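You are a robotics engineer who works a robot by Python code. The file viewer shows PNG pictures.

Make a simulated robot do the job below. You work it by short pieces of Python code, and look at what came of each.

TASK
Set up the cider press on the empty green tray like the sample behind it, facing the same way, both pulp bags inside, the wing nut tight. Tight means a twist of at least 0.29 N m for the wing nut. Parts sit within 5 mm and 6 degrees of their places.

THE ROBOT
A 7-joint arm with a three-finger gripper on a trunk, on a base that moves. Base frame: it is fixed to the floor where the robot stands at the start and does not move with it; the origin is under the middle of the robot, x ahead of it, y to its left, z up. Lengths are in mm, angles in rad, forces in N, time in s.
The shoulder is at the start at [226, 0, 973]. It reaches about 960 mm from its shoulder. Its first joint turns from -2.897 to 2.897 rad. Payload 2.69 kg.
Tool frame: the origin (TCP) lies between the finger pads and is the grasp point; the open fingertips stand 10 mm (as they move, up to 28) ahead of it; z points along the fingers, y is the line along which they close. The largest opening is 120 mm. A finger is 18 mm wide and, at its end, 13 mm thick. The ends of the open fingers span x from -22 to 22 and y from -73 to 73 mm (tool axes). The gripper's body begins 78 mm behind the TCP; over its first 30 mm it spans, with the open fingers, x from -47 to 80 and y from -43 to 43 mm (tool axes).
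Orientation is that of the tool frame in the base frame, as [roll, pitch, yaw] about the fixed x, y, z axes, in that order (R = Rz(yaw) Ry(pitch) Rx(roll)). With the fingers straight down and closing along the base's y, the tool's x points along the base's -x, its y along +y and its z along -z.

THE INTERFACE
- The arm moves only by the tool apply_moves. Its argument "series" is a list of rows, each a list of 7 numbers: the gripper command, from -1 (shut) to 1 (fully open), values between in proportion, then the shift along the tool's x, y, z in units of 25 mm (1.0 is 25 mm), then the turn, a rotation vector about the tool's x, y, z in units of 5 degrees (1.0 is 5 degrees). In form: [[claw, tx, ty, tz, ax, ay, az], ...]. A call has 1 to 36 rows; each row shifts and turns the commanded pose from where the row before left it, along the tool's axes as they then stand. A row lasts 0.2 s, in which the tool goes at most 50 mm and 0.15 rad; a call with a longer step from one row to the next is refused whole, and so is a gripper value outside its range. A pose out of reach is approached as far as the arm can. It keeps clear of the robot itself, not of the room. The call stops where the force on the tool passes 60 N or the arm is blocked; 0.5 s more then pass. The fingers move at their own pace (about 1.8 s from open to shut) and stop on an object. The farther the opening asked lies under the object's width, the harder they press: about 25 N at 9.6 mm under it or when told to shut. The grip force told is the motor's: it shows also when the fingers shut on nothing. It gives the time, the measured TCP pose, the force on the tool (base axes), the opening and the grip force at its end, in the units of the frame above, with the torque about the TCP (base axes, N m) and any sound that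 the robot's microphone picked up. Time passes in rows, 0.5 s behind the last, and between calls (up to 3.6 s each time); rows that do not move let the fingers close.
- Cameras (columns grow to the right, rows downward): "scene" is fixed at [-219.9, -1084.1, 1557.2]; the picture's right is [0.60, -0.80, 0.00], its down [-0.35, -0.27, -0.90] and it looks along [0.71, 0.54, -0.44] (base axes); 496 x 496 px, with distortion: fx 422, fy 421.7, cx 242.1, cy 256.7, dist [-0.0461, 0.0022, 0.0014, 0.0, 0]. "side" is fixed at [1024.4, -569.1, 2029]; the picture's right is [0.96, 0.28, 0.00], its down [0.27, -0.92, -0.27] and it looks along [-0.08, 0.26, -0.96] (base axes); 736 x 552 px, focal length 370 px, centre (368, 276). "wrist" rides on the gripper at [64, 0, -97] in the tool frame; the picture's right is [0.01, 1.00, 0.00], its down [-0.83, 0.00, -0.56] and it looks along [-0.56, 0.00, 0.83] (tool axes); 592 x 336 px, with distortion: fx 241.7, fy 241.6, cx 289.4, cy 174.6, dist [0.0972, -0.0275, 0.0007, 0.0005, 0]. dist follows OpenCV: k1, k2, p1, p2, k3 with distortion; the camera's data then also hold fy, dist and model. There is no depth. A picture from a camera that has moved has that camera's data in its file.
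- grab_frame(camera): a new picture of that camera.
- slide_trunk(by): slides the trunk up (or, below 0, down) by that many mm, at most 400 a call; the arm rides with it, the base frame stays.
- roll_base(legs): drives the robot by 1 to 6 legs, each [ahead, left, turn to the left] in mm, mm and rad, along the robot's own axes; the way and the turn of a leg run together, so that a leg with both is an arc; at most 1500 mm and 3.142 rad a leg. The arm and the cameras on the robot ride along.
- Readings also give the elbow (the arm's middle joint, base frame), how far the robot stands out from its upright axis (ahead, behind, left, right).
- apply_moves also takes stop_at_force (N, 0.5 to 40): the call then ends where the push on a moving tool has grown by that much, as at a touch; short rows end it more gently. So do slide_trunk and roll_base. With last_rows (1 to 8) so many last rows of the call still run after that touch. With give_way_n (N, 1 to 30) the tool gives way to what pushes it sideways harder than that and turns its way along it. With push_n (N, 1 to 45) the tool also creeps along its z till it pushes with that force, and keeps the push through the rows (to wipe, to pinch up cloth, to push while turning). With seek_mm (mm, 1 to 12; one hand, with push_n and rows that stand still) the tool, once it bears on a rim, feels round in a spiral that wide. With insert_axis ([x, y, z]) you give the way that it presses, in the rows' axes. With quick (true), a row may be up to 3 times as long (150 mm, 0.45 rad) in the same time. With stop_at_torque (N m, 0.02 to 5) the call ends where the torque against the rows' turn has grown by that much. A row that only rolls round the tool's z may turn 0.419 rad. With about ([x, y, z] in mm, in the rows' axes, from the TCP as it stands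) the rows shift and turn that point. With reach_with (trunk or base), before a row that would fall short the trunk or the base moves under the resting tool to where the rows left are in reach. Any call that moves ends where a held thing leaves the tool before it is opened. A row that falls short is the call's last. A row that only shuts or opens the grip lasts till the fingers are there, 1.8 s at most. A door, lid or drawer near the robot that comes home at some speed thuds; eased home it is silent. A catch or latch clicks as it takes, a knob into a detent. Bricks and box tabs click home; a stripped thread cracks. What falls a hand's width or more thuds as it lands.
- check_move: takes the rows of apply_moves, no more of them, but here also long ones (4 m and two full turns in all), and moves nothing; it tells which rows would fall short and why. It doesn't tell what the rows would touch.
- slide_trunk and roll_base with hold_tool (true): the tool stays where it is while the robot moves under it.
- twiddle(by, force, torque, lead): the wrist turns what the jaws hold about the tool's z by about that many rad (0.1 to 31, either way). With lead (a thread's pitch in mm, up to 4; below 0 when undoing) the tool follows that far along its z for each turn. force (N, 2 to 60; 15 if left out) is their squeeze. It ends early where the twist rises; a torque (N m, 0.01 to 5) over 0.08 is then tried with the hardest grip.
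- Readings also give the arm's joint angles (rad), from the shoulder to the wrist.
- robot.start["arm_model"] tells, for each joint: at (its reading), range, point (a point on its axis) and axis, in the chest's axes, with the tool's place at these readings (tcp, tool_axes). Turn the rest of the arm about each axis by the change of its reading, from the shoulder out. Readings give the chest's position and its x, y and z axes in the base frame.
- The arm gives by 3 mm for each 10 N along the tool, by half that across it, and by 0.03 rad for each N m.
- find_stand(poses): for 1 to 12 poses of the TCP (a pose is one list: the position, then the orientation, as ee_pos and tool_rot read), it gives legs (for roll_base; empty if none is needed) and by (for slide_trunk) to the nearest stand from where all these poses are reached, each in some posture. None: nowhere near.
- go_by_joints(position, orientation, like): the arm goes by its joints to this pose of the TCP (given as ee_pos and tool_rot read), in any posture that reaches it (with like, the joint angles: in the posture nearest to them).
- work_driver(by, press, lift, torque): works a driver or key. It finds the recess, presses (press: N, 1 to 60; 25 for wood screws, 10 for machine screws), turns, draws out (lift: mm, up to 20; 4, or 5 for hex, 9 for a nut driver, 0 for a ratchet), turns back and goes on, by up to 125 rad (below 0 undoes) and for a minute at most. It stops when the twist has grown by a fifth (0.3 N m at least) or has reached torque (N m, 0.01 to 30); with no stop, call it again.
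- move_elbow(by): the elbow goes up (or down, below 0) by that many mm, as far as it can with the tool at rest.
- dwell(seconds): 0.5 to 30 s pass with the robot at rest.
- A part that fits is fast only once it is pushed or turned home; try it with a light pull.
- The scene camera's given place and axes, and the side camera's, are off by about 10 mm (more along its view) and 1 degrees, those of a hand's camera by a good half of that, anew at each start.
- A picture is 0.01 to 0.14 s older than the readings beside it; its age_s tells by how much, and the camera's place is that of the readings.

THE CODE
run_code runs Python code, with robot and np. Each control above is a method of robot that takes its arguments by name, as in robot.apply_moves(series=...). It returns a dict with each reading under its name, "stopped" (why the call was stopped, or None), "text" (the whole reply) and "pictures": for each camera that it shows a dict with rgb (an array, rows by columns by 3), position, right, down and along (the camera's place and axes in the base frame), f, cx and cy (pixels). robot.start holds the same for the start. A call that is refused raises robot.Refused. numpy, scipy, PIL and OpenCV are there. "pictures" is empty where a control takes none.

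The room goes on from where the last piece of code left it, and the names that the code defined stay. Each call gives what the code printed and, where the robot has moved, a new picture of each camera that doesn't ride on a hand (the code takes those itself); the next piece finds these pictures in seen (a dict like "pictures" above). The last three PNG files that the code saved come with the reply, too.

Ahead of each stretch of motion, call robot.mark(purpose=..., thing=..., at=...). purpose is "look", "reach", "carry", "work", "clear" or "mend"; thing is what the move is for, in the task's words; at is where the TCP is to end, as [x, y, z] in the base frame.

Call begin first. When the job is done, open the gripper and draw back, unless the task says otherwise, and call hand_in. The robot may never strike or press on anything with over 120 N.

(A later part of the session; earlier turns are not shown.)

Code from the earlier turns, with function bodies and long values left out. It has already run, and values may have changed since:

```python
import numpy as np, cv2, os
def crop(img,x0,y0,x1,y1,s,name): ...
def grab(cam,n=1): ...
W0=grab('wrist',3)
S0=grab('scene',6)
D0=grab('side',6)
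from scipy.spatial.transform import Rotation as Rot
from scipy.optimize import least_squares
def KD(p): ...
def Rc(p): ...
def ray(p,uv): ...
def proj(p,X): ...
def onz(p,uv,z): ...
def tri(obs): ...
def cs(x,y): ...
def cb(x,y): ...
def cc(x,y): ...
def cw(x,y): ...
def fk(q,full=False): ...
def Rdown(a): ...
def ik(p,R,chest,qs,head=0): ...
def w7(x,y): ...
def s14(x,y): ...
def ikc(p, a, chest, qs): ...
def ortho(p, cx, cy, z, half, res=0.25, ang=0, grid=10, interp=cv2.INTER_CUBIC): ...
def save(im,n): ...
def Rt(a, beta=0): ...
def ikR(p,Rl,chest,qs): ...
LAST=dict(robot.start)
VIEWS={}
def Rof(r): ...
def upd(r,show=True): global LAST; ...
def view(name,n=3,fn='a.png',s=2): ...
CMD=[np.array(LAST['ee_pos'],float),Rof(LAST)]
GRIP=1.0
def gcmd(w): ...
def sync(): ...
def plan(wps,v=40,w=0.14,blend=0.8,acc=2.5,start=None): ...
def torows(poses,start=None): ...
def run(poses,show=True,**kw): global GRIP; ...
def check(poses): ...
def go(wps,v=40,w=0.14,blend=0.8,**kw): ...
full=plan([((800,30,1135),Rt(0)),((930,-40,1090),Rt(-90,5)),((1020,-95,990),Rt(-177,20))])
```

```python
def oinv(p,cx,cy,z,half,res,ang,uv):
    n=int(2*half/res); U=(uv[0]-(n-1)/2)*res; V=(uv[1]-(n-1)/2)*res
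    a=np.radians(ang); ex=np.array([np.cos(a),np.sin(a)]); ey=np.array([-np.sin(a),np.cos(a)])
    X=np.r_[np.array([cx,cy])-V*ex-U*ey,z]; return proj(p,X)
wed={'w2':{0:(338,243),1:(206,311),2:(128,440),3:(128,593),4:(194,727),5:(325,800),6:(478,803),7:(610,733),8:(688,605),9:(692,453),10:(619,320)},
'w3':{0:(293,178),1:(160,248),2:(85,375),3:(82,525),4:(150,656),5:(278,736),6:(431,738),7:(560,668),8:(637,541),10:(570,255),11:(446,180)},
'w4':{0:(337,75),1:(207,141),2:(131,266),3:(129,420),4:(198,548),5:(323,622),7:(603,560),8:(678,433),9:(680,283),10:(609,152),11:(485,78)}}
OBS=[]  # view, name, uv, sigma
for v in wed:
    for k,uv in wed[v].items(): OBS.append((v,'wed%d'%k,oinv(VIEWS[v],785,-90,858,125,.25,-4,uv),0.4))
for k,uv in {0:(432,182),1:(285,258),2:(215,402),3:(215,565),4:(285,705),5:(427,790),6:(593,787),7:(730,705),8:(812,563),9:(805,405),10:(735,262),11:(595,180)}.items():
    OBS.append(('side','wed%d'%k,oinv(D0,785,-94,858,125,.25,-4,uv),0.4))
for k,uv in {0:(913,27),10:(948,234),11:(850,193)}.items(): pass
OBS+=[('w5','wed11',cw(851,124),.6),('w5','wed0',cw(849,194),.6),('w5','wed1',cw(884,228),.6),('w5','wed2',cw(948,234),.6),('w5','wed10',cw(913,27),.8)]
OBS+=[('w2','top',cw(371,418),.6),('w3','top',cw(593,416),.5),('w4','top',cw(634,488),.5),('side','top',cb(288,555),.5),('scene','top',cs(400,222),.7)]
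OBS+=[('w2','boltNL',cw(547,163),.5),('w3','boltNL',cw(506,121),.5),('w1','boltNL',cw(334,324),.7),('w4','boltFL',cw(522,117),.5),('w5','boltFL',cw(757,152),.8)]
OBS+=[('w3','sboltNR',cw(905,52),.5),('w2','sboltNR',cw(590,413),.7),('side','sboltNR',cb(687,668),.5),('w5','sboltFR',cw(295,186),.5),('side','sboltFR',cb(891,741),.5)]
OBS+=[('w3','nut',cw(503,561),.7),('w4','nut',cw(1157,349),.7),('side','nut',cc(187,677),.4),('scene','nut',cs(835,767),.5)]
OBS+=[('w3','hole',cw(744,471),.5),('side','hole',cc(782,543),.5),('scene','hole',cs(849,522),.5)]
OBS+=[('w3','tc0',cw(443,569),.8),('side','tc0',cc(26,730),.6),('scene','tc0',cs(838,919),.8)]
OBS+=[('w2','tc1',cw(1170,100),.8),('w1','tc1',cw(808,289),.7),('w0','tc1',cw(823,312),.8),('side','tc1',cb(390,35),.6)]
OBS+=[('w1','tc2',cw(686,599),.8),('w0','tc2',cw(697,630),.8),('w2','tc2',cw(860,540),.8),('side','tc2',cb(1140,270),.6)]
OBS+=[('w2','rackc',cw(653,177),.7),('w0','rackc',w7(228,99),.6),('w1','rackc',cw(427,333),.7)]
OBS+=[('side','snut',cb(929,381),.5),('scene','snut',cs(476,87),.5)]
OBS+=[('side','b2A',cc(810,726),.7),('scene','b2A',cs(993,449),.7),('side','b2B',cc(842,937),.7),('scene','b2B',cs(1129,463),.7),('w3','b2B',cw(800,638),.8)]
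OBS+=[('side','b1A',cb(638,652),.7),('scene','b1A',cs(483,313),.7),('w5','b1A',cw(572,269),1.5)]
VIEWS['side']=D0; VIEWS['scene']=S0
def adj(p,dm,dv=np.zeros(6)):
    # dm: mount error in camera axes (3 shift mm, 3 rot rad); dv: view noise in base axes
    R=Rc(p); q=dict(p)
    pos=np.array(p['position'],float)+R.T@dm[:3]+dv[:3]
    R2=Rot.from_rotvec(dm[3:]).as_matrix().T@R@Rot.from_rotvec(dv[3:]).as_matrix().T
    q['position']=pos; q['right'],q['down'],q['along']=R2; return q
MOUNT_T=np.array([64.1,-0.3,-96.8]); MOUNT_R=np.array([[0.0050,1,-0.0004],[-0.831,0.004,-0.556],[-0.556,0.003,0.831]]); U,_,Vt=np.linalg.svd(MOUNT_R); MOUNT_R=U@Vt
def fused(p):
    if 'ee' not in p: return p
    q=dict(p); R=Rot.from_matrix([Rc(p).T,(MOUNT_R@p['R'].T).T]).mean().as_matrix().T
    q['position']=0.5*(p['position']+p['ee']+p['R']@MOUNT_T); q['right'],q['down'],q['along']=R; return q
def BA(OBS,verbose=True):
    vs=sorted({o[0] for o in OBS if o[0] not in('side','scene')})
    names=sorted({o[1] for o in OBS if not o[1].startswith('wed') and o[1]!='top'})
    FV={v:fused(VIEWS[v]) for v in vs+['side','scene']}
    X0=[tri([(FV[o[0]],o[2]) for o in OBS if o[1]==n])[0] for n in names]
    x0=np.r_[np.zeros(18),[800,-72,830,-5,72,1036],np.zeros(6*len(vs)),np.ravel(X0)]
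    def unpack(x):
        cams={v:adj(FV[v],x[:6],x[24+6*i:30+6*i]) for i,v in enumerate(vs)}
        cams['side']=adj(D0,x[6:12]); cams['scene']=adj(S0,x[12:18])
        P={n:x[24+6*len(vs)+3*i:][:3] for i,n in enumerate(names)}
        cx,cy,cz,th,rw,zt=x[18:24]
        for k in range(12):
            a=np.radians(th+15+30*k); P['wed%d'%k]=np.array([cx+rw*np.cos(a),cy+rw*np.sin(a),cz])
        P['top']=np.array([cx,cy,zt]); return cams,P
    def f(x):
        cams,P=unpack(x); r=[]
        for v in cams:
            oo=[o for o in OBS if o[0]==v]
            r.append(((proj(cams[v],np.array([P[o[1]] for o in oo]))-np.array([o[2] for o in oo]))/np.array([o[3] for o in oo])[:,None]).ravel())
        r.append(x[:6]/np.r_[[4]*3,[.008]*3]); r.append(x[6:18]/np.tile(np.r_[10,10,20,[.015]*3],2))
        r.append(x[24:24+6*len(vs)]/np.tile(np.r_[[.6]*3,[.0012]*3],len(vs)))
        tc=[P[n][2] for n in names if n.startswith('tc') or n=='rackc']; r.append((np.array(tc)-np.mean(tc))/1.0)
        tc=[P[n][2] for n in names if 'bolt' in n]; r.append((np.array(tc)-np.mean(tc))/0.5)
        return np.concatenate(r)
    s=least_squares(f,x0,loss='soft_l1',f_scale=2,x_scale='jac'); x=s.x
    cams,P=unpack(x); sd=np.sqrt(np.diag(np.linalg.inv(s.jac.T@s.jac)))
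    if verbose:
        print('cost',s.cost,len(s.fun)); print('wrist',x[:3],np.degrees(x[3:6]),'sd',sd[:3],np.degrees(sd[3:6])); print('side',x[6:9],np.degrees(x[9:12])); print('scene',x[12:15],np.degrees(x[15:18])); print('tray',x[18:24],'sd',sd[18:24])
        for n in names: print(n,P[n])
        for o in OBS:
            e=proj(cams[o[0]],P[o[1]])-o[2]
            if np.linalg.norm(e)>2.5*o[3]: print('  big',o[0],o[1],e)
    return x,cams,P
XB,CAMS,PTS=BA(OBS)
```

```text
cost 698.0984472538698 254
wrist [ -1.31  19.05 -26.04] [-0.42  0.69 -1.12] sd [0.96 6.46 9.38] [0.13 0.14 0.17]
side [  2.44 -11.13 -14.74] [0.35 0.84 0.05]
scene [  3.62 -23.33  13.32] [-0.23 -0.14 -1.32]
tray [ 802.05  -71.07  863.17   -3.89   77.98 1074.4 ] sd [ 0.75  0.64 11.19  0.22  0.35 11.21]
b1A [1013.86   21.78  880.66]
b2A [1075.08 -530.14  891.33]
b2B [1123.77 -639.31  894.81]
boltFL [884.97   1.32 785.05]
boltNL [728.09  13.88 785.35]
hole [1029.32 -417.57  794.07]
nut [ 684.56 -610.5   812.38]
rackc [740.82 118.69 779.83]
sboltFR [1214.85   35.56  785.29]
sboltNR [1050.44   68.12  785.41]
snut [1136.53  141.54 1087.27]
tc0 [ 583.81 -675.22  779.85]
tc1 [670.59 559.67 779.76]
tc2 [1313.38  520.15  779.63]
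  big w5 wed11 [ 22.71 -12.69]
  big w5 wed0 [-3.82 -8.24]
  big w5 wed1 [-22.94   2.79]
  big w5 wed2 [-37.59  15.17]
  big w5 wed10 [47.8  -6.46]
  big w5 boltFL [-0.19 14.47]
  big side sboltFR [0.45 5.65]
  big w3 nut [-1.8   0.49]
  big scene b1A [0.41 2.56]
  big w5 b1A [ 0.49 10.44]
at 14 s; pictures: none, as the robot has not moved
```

```python
OBS=[o for o in OBS if not(o[0]=='w5' and o[1].startswith('wed'))]
OBS+=[('w5','wed0',cw(851,124),.6),('w5','wed1',cw(849,194),.6),('w5','wed2',cw(884,228),.6),('w5','wed3',cw(948,234),.6),('w5','wed11',cw(913,27),.8)]
XB,CAMS,PTS=BA(OBS)
def overlay(p,segs,box,s,name,pts=None,col=(0,255,255)):
    x0,y0,x1,y1=box
    im=cv2.resize(p['rgb'][y0:y1,x0:x1],None,fx=s,fy=s,interpolation=cv2.INTER_CUBIC).copy()
    T=lambda X:(proj(p,np.array(X,float))-[x0,y0]+.5)*s-.5
    for sg in segs:
        sg=np.array(sg,float); pp=np.concatenate([np.linspace(sg[i],sg[i+1],6) for i in range(len(sg)-1)])
        cv2.polylines(im,[np.round(T(pp)*16).astype(np.int32)],False,col,1,cv2.LINE_AA,4)
    if pts is not None:
        for u in T(pts): cv2.circle(im,tuple(np.round(u).astype(int)),3,(255,0,0),-1)
    save(im,name); return im
def toolcam(dm,rgb):
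    p=dict(W0); p['position']=MOUNT_T; p['right'],p['down'],p['along']=MOUNT_R; p['rgb']=rgb; return adj(p,dm)
def pads(w,zt,L=40):
    out=[]
    for xa,xb,y in [(-9,9,-w/2),(-22,-4,w/2),(4,22,w/2)]: out.append([(xa,y,zt),(xb,y,zt),(xb,y,zt-L),(xa,y,zt-L),(xa,y,zt)])
    return out
tc=toolcam(XB[:6],VIEWS['w2']['rgb'])
overlay(tc,pads(120,10),(50,130,190,270),7,'a.png'); overlay(tc,pads(120,10),(385,110,535,290),6,'b.png');
```

```text
cost 45.06571410280428 254
wrist [ 2.09  1.41 -0.02] [-0.33  0.25 -0.58] sd [0.79 2.21 2.31] [0.13 0.12 0.13]
side [-3.13  1.7   9.7 ] [0.3  1.   0.47]
scene [ 0.24 -1.46 10.03] [-0.61  0.07 -0.78]
tray [ 801.95  -73.61  825.69   -4.73   79.31 1040.57] sd [0.48 0.49 3.28 0.18 0.27 3.12]
b1A [1013.24   16.24  856.95]
b2A [1073.22 -538.27  855.13]
b2B [1120.41 -649.18  858.98]
boltFL [889.    -0.15 753.44]
boltNL [727.18  14.09 753.29]
hole [1027.18 -424.63  757.75]
nut [ 678.97 -615.66  777.03]
rackc [740.5  117.69 745.34]
sboltFR [1212.39   51.19  753.44]
sboltNR [1052.     64.83  753.38]
snut [1140.03  137.19 1054.12]
tc0 [ 576.55 -680.06  745.06]
tc1 [675.37 561.92 745.02]
tc2 [1320.85  514.66  744.86]
  big w0 tc1 [1.95 0.57]
  big w5 wed1 [-1.18 -1.18]
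at 14 s; pictures: a.png, b.png
```

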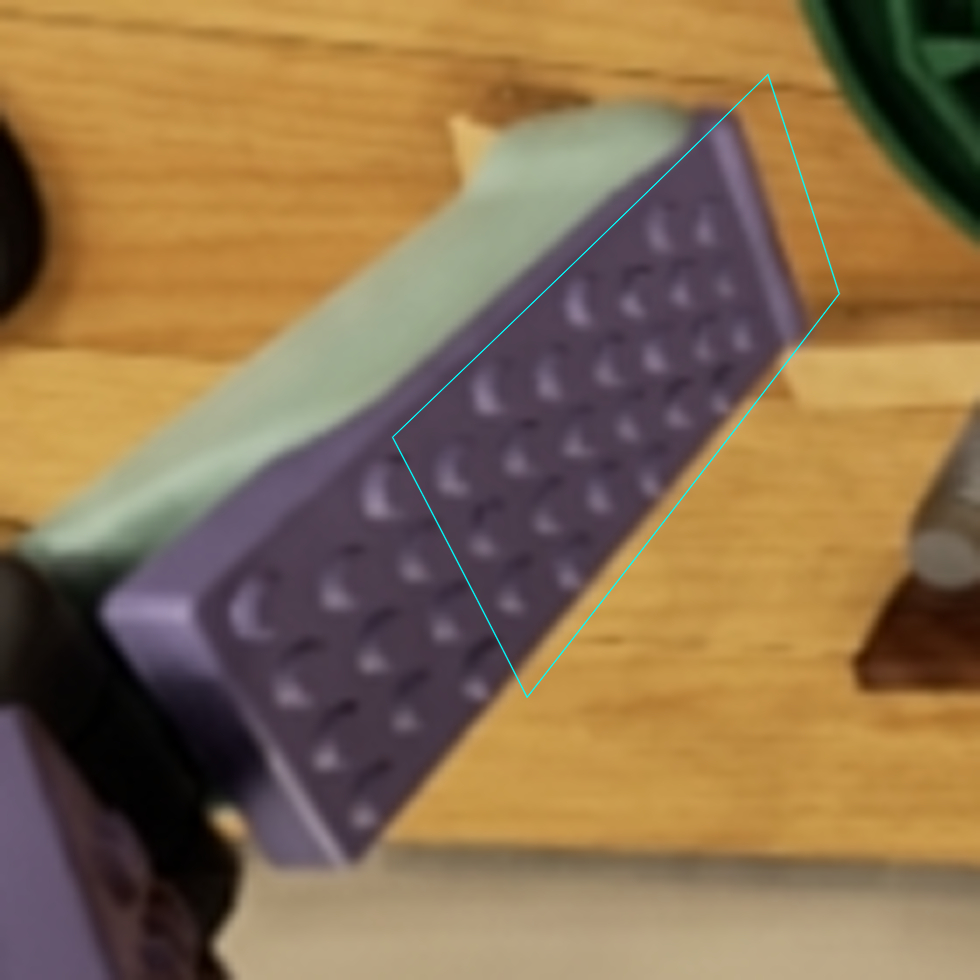

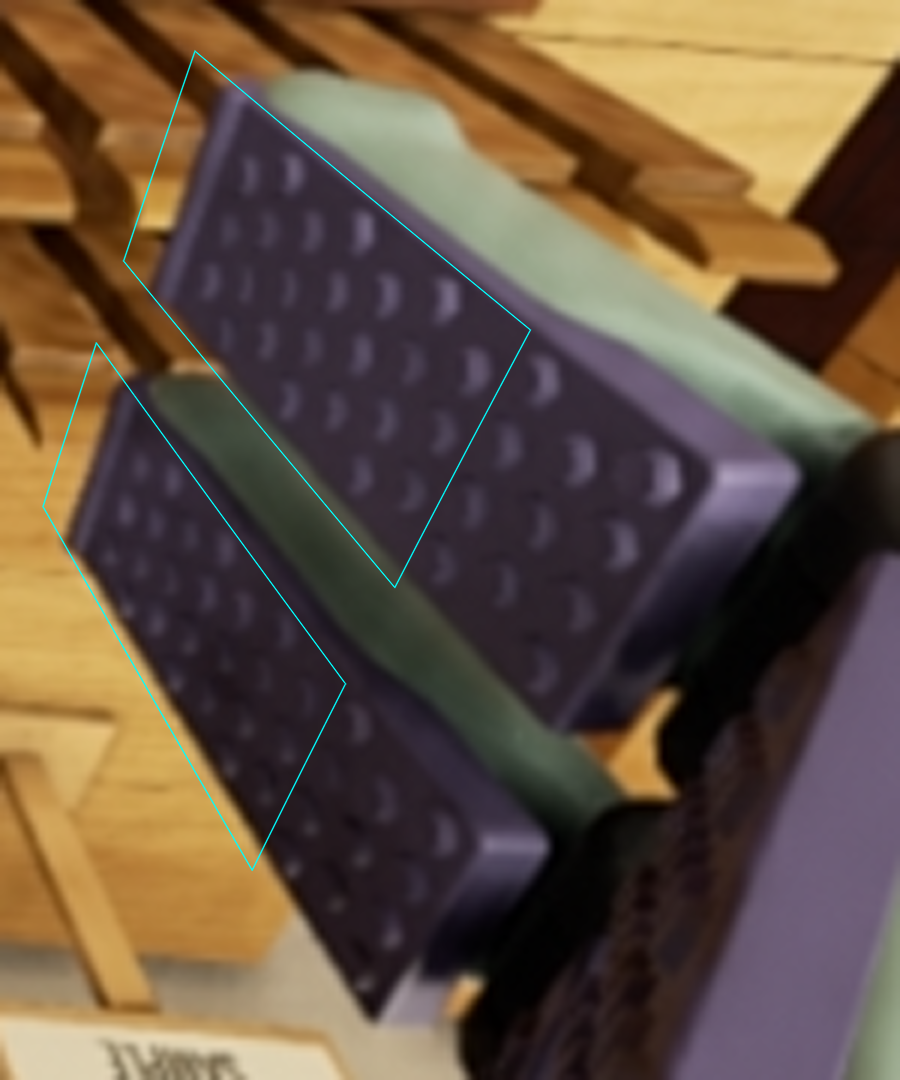

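```python
DM=XB[:6].copy()
def cal(name): return CAMS[name] if name in CAMS else adj(fused(VIEWS[name]),DM)
def zoom(name,box,s,fn):
    p=VIEWS[name]; x0,y0,x1,y1=box
    im=cv2.resize(p['rgb'][y0:y1,x0:x1],None,fx=s,fy=s,interpolation=cv2.INTER_CUBIC); save(im,fn)
    return lambda x,y:[x0+(x+.5)/s-.5,y0+(y+.5)/s-.5]
za=zoom('w2',(310,80,430,195),9,'a.png')
zb=zoom('w4',(70,60,220,195),8,'b.png')
zc=zoom('w5',(140,200,270,336),8,'c.png')
```

```text
at 14 s; pictures: a.png, b.png, c.png
```

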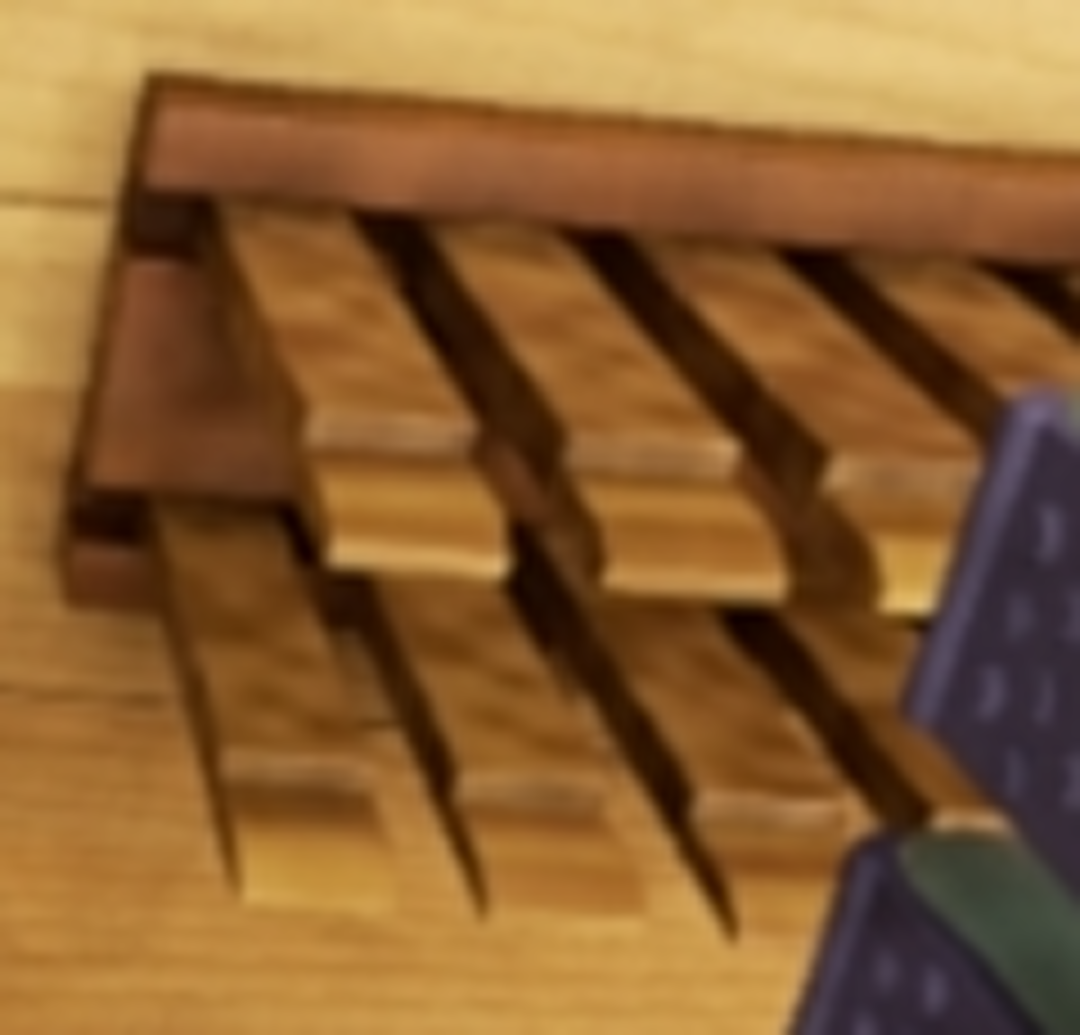

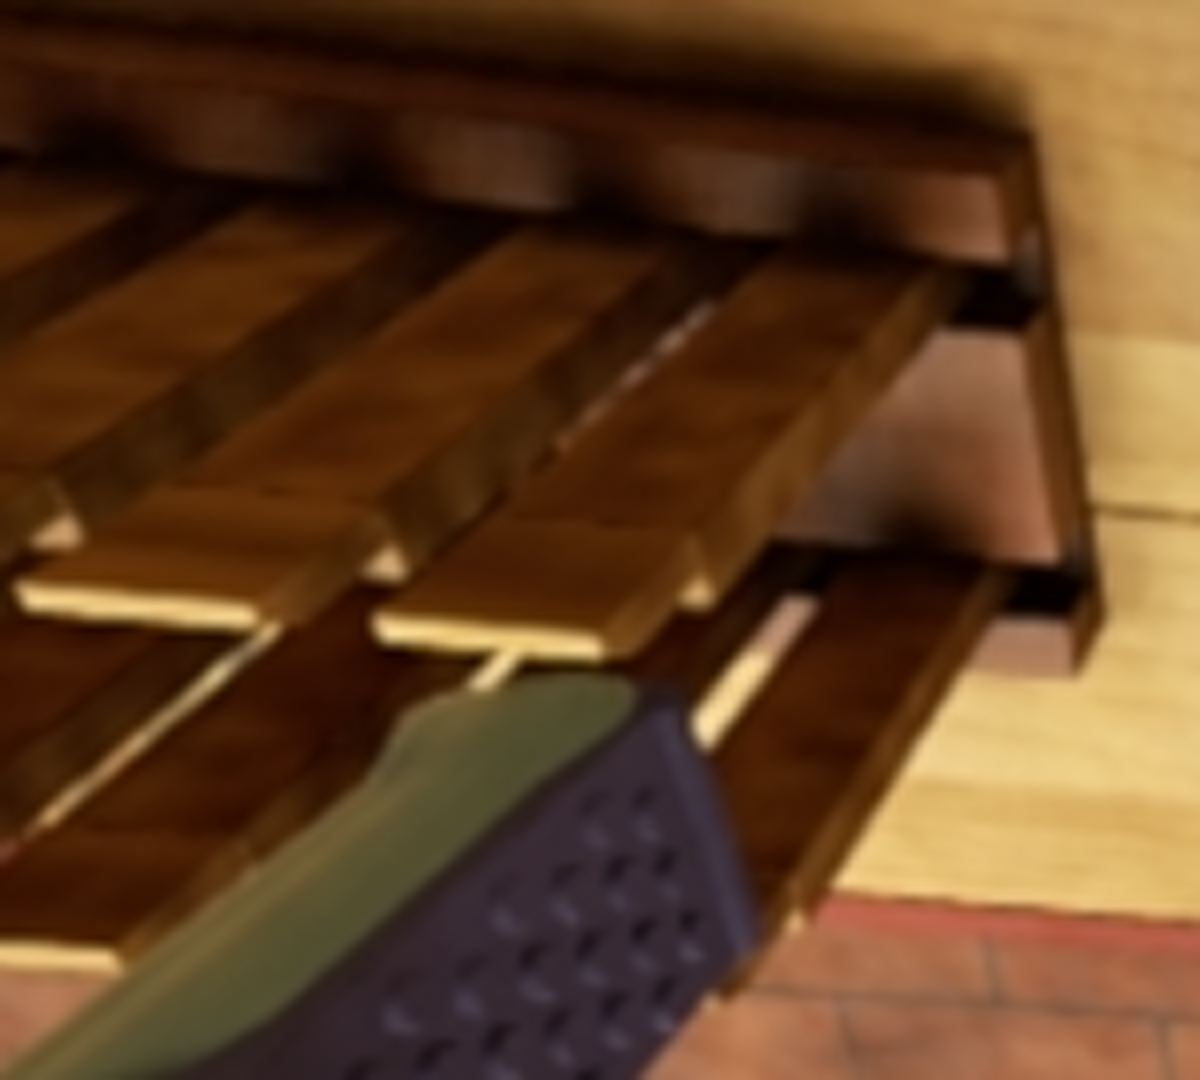

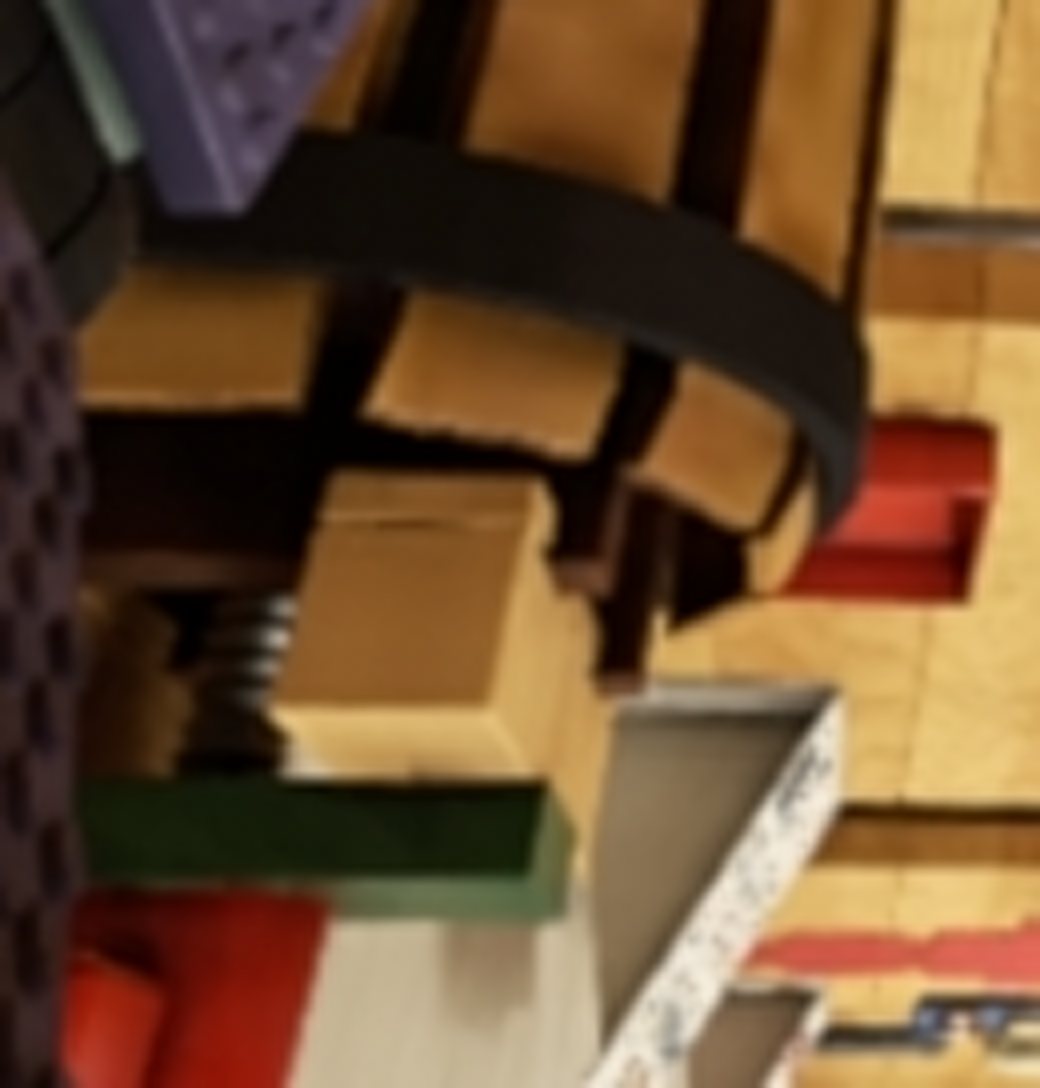

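```python
C=CAMS
print('f0 top -y corner',tri([(C['w2'],za(243,903)),(C['w4'],zb(603,645)),(C['w0'],w7(122,798))]))
print('f0 top +y corner',tri([(C['w4'],zb(377,625)),(C['w0'],w7(238,804))]))
print('f0 shoulder outer',tri([(C['w2'],za(222,760)),(C['w4'],zb(712,606)),(C['w0'],w7(157,678))]))
print('n0 top -y',tri([(C['w2'],za(328,560)),(C['w0'],w7(90,622))]))
print('n0 top +y',tri([(C['w2'],za(505,572)),(C['w0'],w7(215,628))]))
print('n0 shoulder',tri([(C['w2'],za(305,415)),(C['w0'],w7(133,488))]))
print('rack top corner',tri([(C['w2'],za(158,92)),(C['w0'],w7(208,143)),(C['w4'],zb(1072,674))]))
Xs=tri([(C['w2'],za(222,760)),(C['w4'],zb(712,606)),(C['w0'],w7(157,678))])[0]
print('inner at shoulder',onz(C['w4'],zb(690,533),Xs[2]),'neck outer',onz(C['w4'],zb(700,578),Xs[2]),'outer',onz(C['w4'],zb(712,606),Xs[2]))
print('sample stave top',onz(C['w5'],zc(365,410),975),onz(C['w5'],zc(590,455),975))
for z in (857,):
    save(ortho(C['w5'],1035,-45,z,75,0.15,0),'a.png'); save(ortho(C['w3'],1035,-45,z,75,0.15,0),'b.png'); save(ortho(C['w2'],1035,-45,z,75,0.15,0),'c.png')
```

```text
f0 top -y corner (array([839.29, 123.99, 924.03]), [array([-0.4, -0.3]), array([-1.6, -0.3]), array([-0.4, -0.1])])
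f0 top +y corner (array([841.74, 153.56, 924.12]), [array([-1.2, -0.3]), array([-0.5, -0.4])])
f0 shoulder outer (array([828.57, 124.29, 894.1 ]), [array([0.2, 0.5]), array([-1.4, -0.3]), array([-0.9, -0.9])])
n0 top -y (array([770.74, 129.86, 922.78]), [array([-0. , -0.1]), array([0. , 0.1])])
n0 top +y (array([772.61, 159.28, 923.13]), [array([0.1, 0.1]), array([-0. , -0.1])])
n0 shoulder (array([759.66, 130.71, 889.91]), [array([0.2, 0.3]), array([-0.2, -0.3])])
rack top corner (array([737.94, 117.99, 770.28]), [array([0.5, 0.7]), array([-0.3, -0.4]), array([0.3, 0.1])])
inner at shoulder [841.27 121.72 894.1 ] neck outer [833.26 122.9  894.1 ] outer [828.16 122.75 894.1 ]
sample stave top [1112.37   73.67  975.  ] [1087.42   91.75  975.  ]
at 14 s; pictures: a.png, b.png, c.png
```

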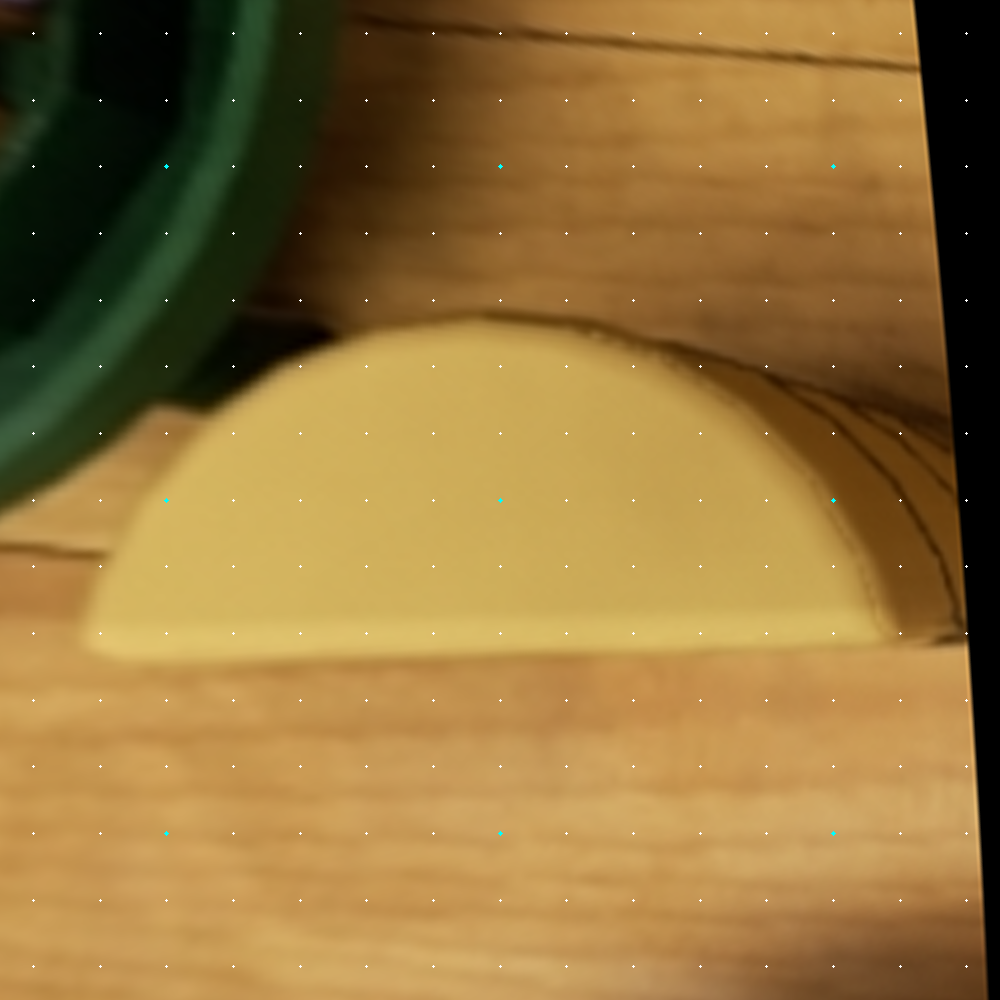

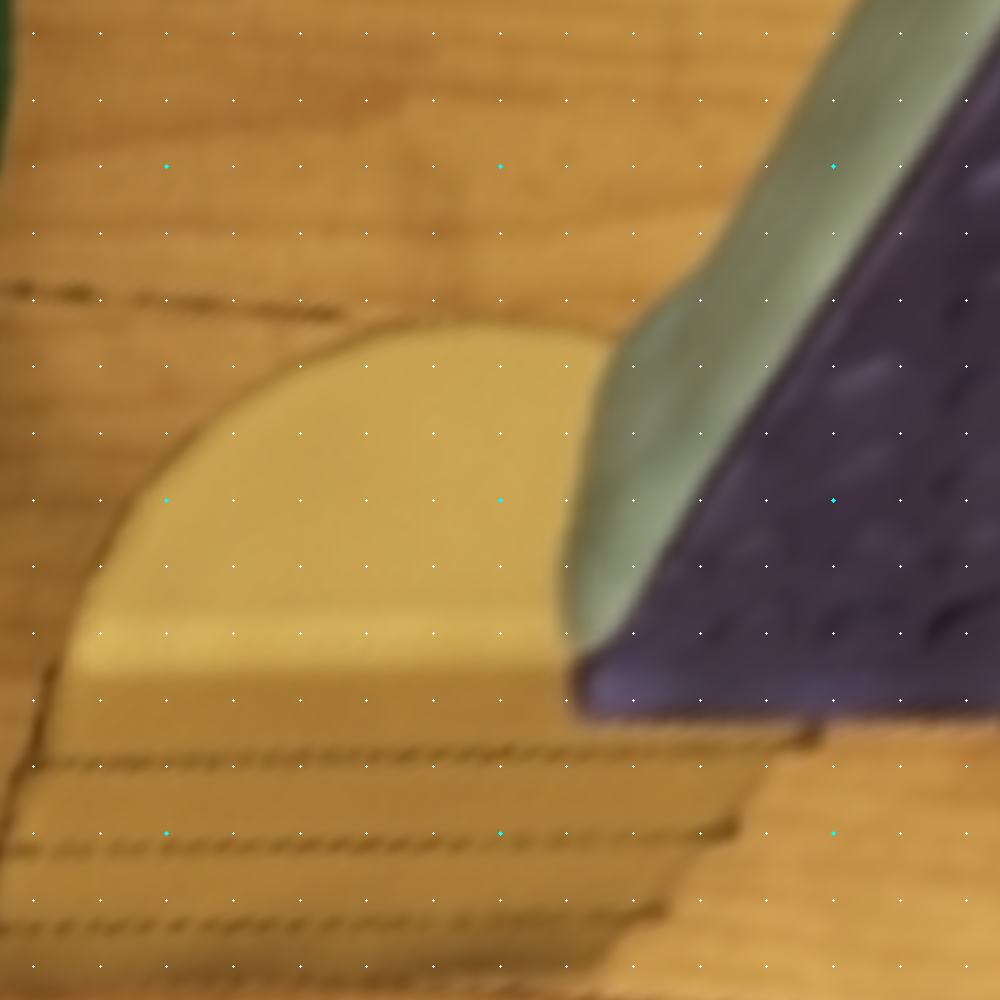

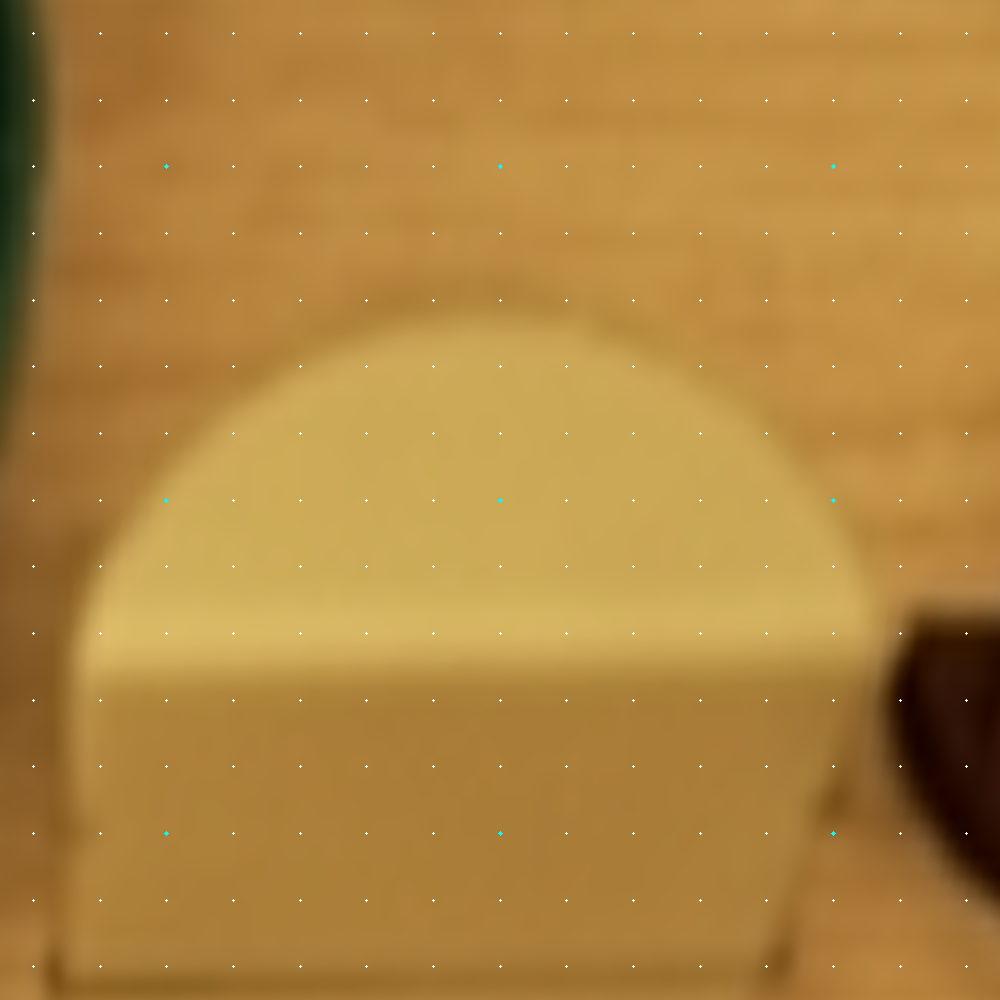

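```python
def ony(p,uv,y):
    d=ray(p,uv); o=np.array(p['position'],float); return o+d*(y-o[1])/d[1]
tc=toolcam(DM,VIEWS['w5']['rgb'])
print('120:',ony(tc,[50+735/7-.5,130+112/7-.5],-60),ony(tc,[50+805/7-.5,130+335/7-.5],-60),ony(tc,[385+228/6-.5,110+85/6-.5],60),ony(tc,[385+67/6-.5,110+545/6-.5],60),'pad root',ony(tc,[50+195/7-.5,130+610/7-.5],-60))
overlay(tc,pads(84.4,16,55),(80,120,220,260),7,'a.png'); overlay(tc,pads(84.4,16,55),(345,100,500,270),6,'b.png');
TX,TY,TZ,TH=XB[18:22]
save(ortho(C['w4'],TX,TY,TZ,100,0.2,TH),'c.png')
```

```text
120: [  8.71 -60.     4.98] [ -8.79 -60.     4.29] [21.65 60.    4.25] [-21.72  60.     4.19] pad root [  9.56 -60.   -42.4 ]
at 14 s; pictures: a.png, b.png, c.png
```

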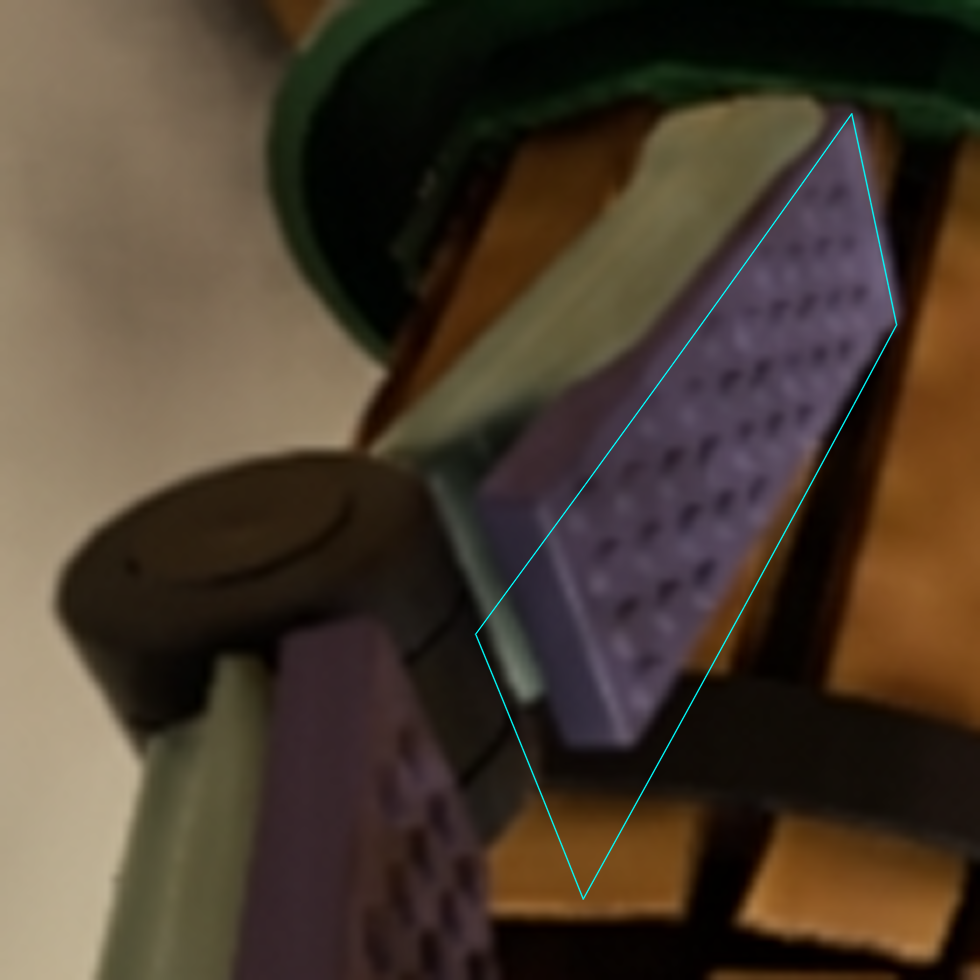

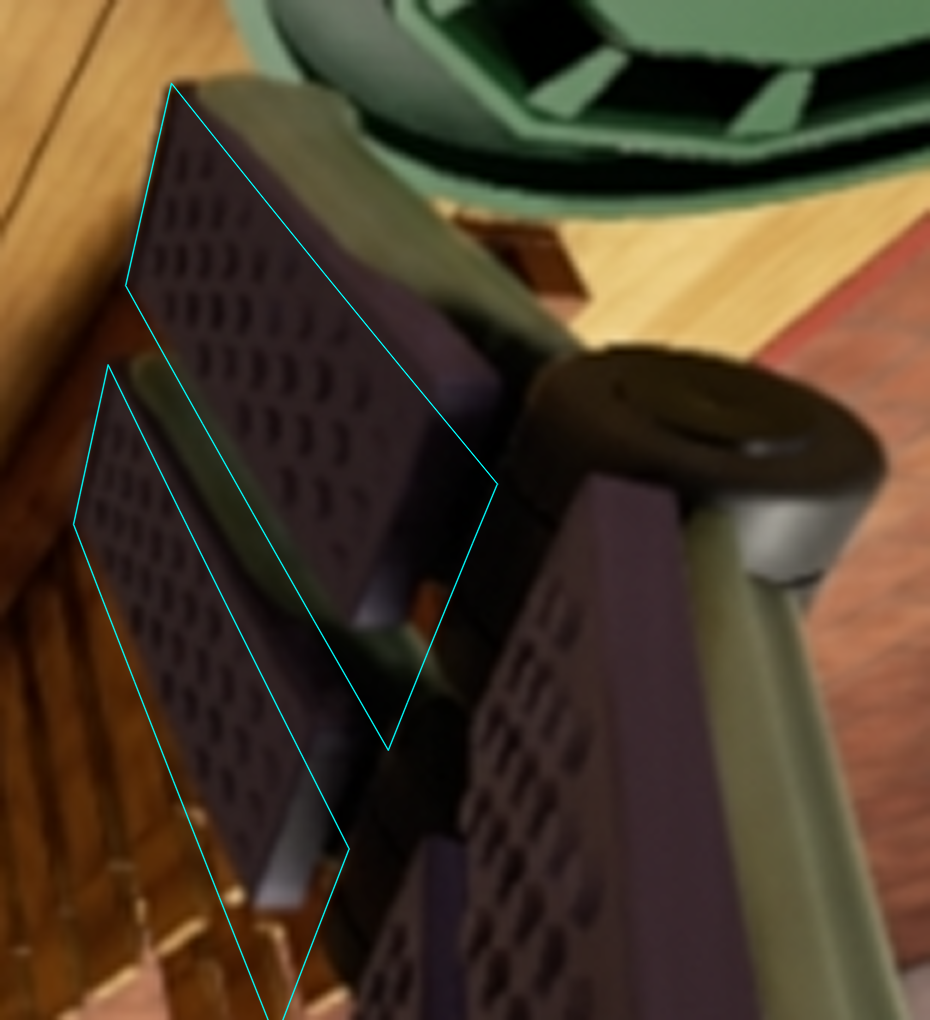

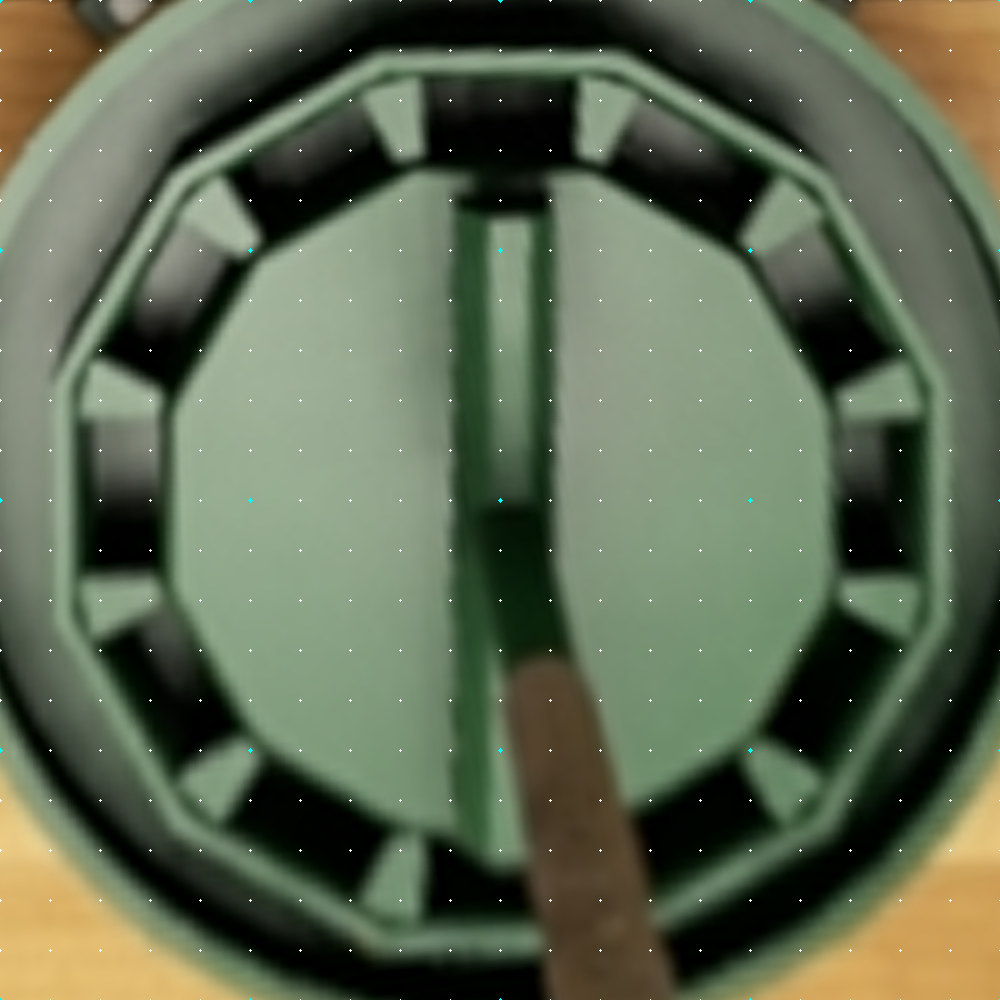

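```python
def hv(a): return np.array([np.cos(np.radians(a)),np.sin(np.radians(a)),0.])
EZ=np.array([0,0,1.])
def bag_tcp(F,a,ztop,depth=28):
    return np.array([F[0],F[1],0.])-23.6*hv(a)+38.5*hv(a+90)+EZ*(ztop-depth+20.7)
def grip(w,n=1,**kw):
    return run([(CMD[0].copy(),CMD[1].copy(),gcmd(w))]*n,**kw)
a1=181.4-360
g=bag_tcp((1012.5,-43.5),a1,857); print(g)
robot.mark(purpose='reach',thing='pulp bag',at=g.tolist())
go([(g+[0,-8,55],Rt(a1,20),75),(g,None,68,22)])
view('b1pre',fn='a.png')
```

```text
[1037.03  -81.41  849.7 ]
t 15.5 pos [1036.2, -78.6, 850.2] head -178.5 zaxis [-0.01, 0.343, -0.939] F [0.4, 0.4, -0.4] M [0.06, 0.01, 0.0] w 68.4 gf 0.0 stop None
   q [0.45, 1.777, -1.745, 1.218, -1.04, 1.258, 2.231] elbow [751.2, -378.2, 1095.2] chest [317.0, -257.4, 1026.5]
   err [-0.83  2.81  0.5 ] rot err deg [0.05 0.09 0.05]
   NOTE ["joints allow a turn about the tool's z of: [1.047, -5.236]"]
at 16 s; pictures: scene, side, a.png
```

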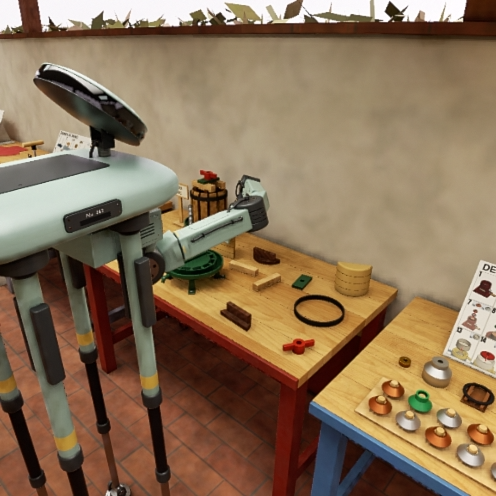

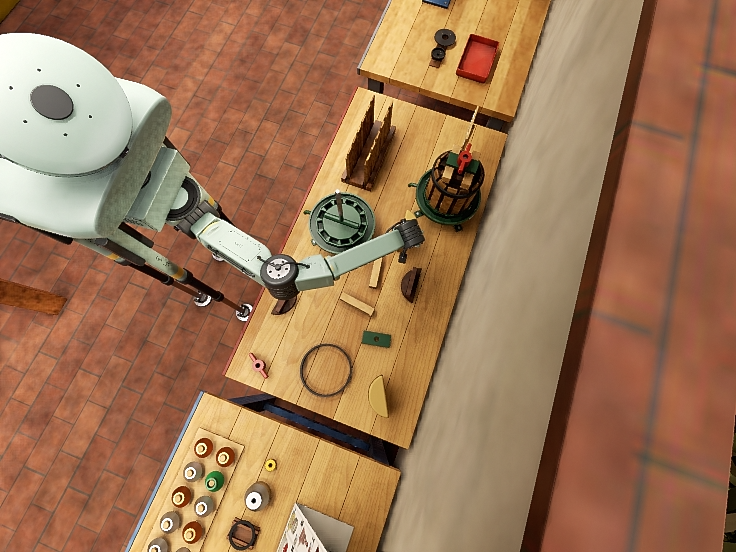

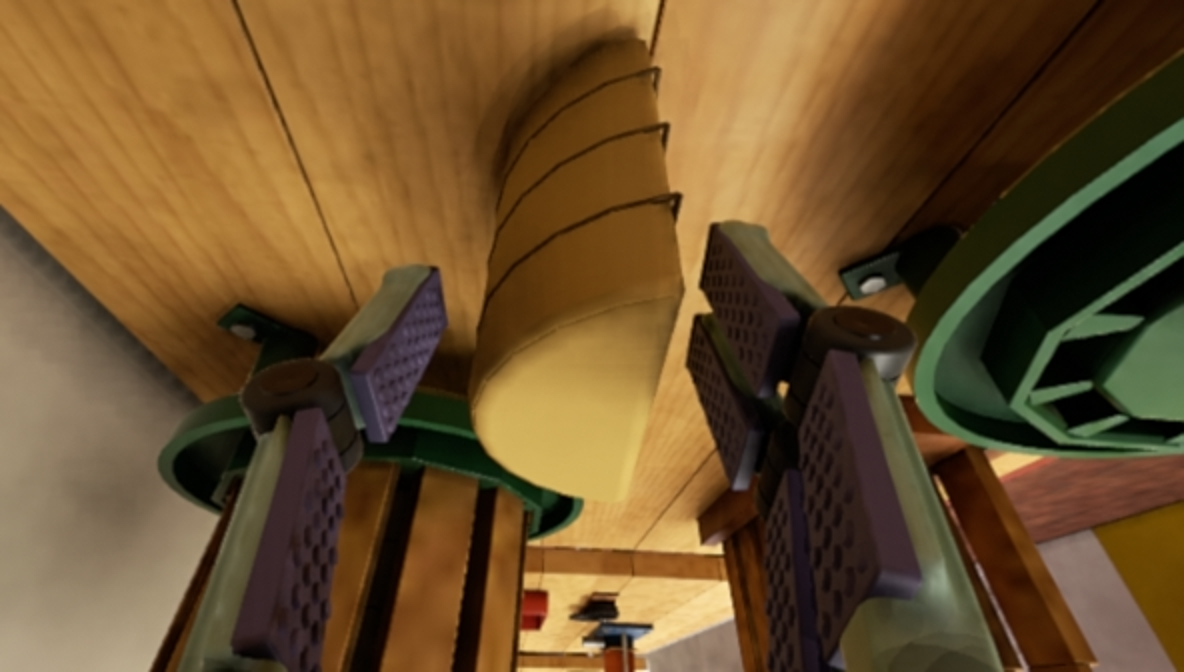

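```python
def bagwire(F,a,zb,H=112,R=63,off=11.3):
    n=hv(a); s=hv(a+90); c=np.array([F[0],F[1],0.])+off*n
    t0=np.arcsin(off/R); out=[]
    for z in (zb+2,zb+H-3):
        pts=[c+R*(np.cos(t)*s-np.sin(t)*n)+z*EZ for t in np.linspace(t0,np.pi-t0,25)]; out.append(pts+[pts[0]])
    out.append([out[0][0],out[1][0]]); out.append([out[0][24],out[1][24]]); return out
p=cal('b1pre'); print(p['position'],VIEWS['b1pre']['R'].T@(VIEWS['b1pre']['position']-VIEWS['b1pre']['ee']))
overlay(p,bagwire((1012.5,-43.5),a1,745),(180,0,400,280),4,'a.png')
tc=toolcam(DM,VIEWS['b1pre']['rgb'])
print(ony(tc,cw(438,267),-34.2),ony(tc,cw(447,322),-34.2),ony(tc,cw(711,224),34.2),ony(tc,cw(687,357),34.2))
```

```text
[1036.17 -171.32  920.13] [ 64.41   1.07 -96.54]
[  9.14 -34.2   19.17] [ -7.36 -34.2   19.06] [22.08 34.2  17.95] [-17.59  34.2   18.28]
at 16 s; pictures: a.png
```

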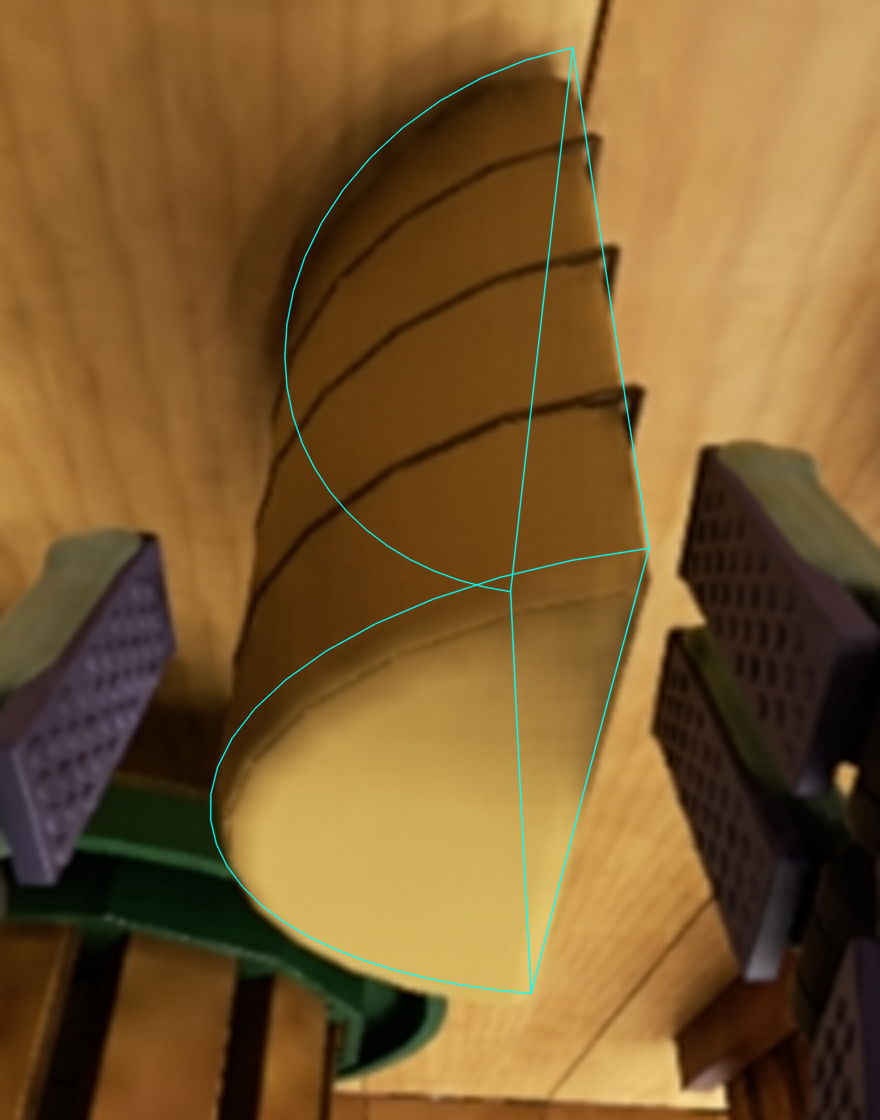

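```python
grip(0)
view('b1grip',fn='a.png')
TC=np.array([TX,TY,0.])
aL=TH-90
FL=TC+11.5*hv(TH+90)
gL=bag_tcp(FL,aL,TZ+112); print(gL)
robot.mark(purpose='carry',thing='pulp bag',at=gL.tolist())
pl=plan([(CMD[0]+[0,0,110],None),(gL+[70,25,45],Rt(aL-25,20)),(gL+10*hv(TH+90)+[0,0,30],Rt(aL,20))],v=35)
print(check(pl))
```

```text
t 16.7 pos [1036.6, -78.7, 850.6] head -178.6 zaxis [-0.008, 0.343, -0.939] F [0.6, 0.9, -0.6] M [-0.04, 0.0, 0.01] w 49.3 gf 24.9 stop None
   q [0.45, 1.777, -1.745, 1.216, -1.04, 1.257, 2.231] elbow [749.6, -377.1, 1096.0] chest [317.0, -257.4, 1026.6]
   err [-0.43  2.71  0.9 ] rot err deg [ 0.05 -0.03  0.01]
   NOTE ['mean force: [0.84, 0.2, 0.05]', "joints allow a turn about the tool's z of: [1.047, -5.236]"]
[843.21 -41.8  930.39]
every row is in reach
at 17 s; pictures: scene, side, a.png
```

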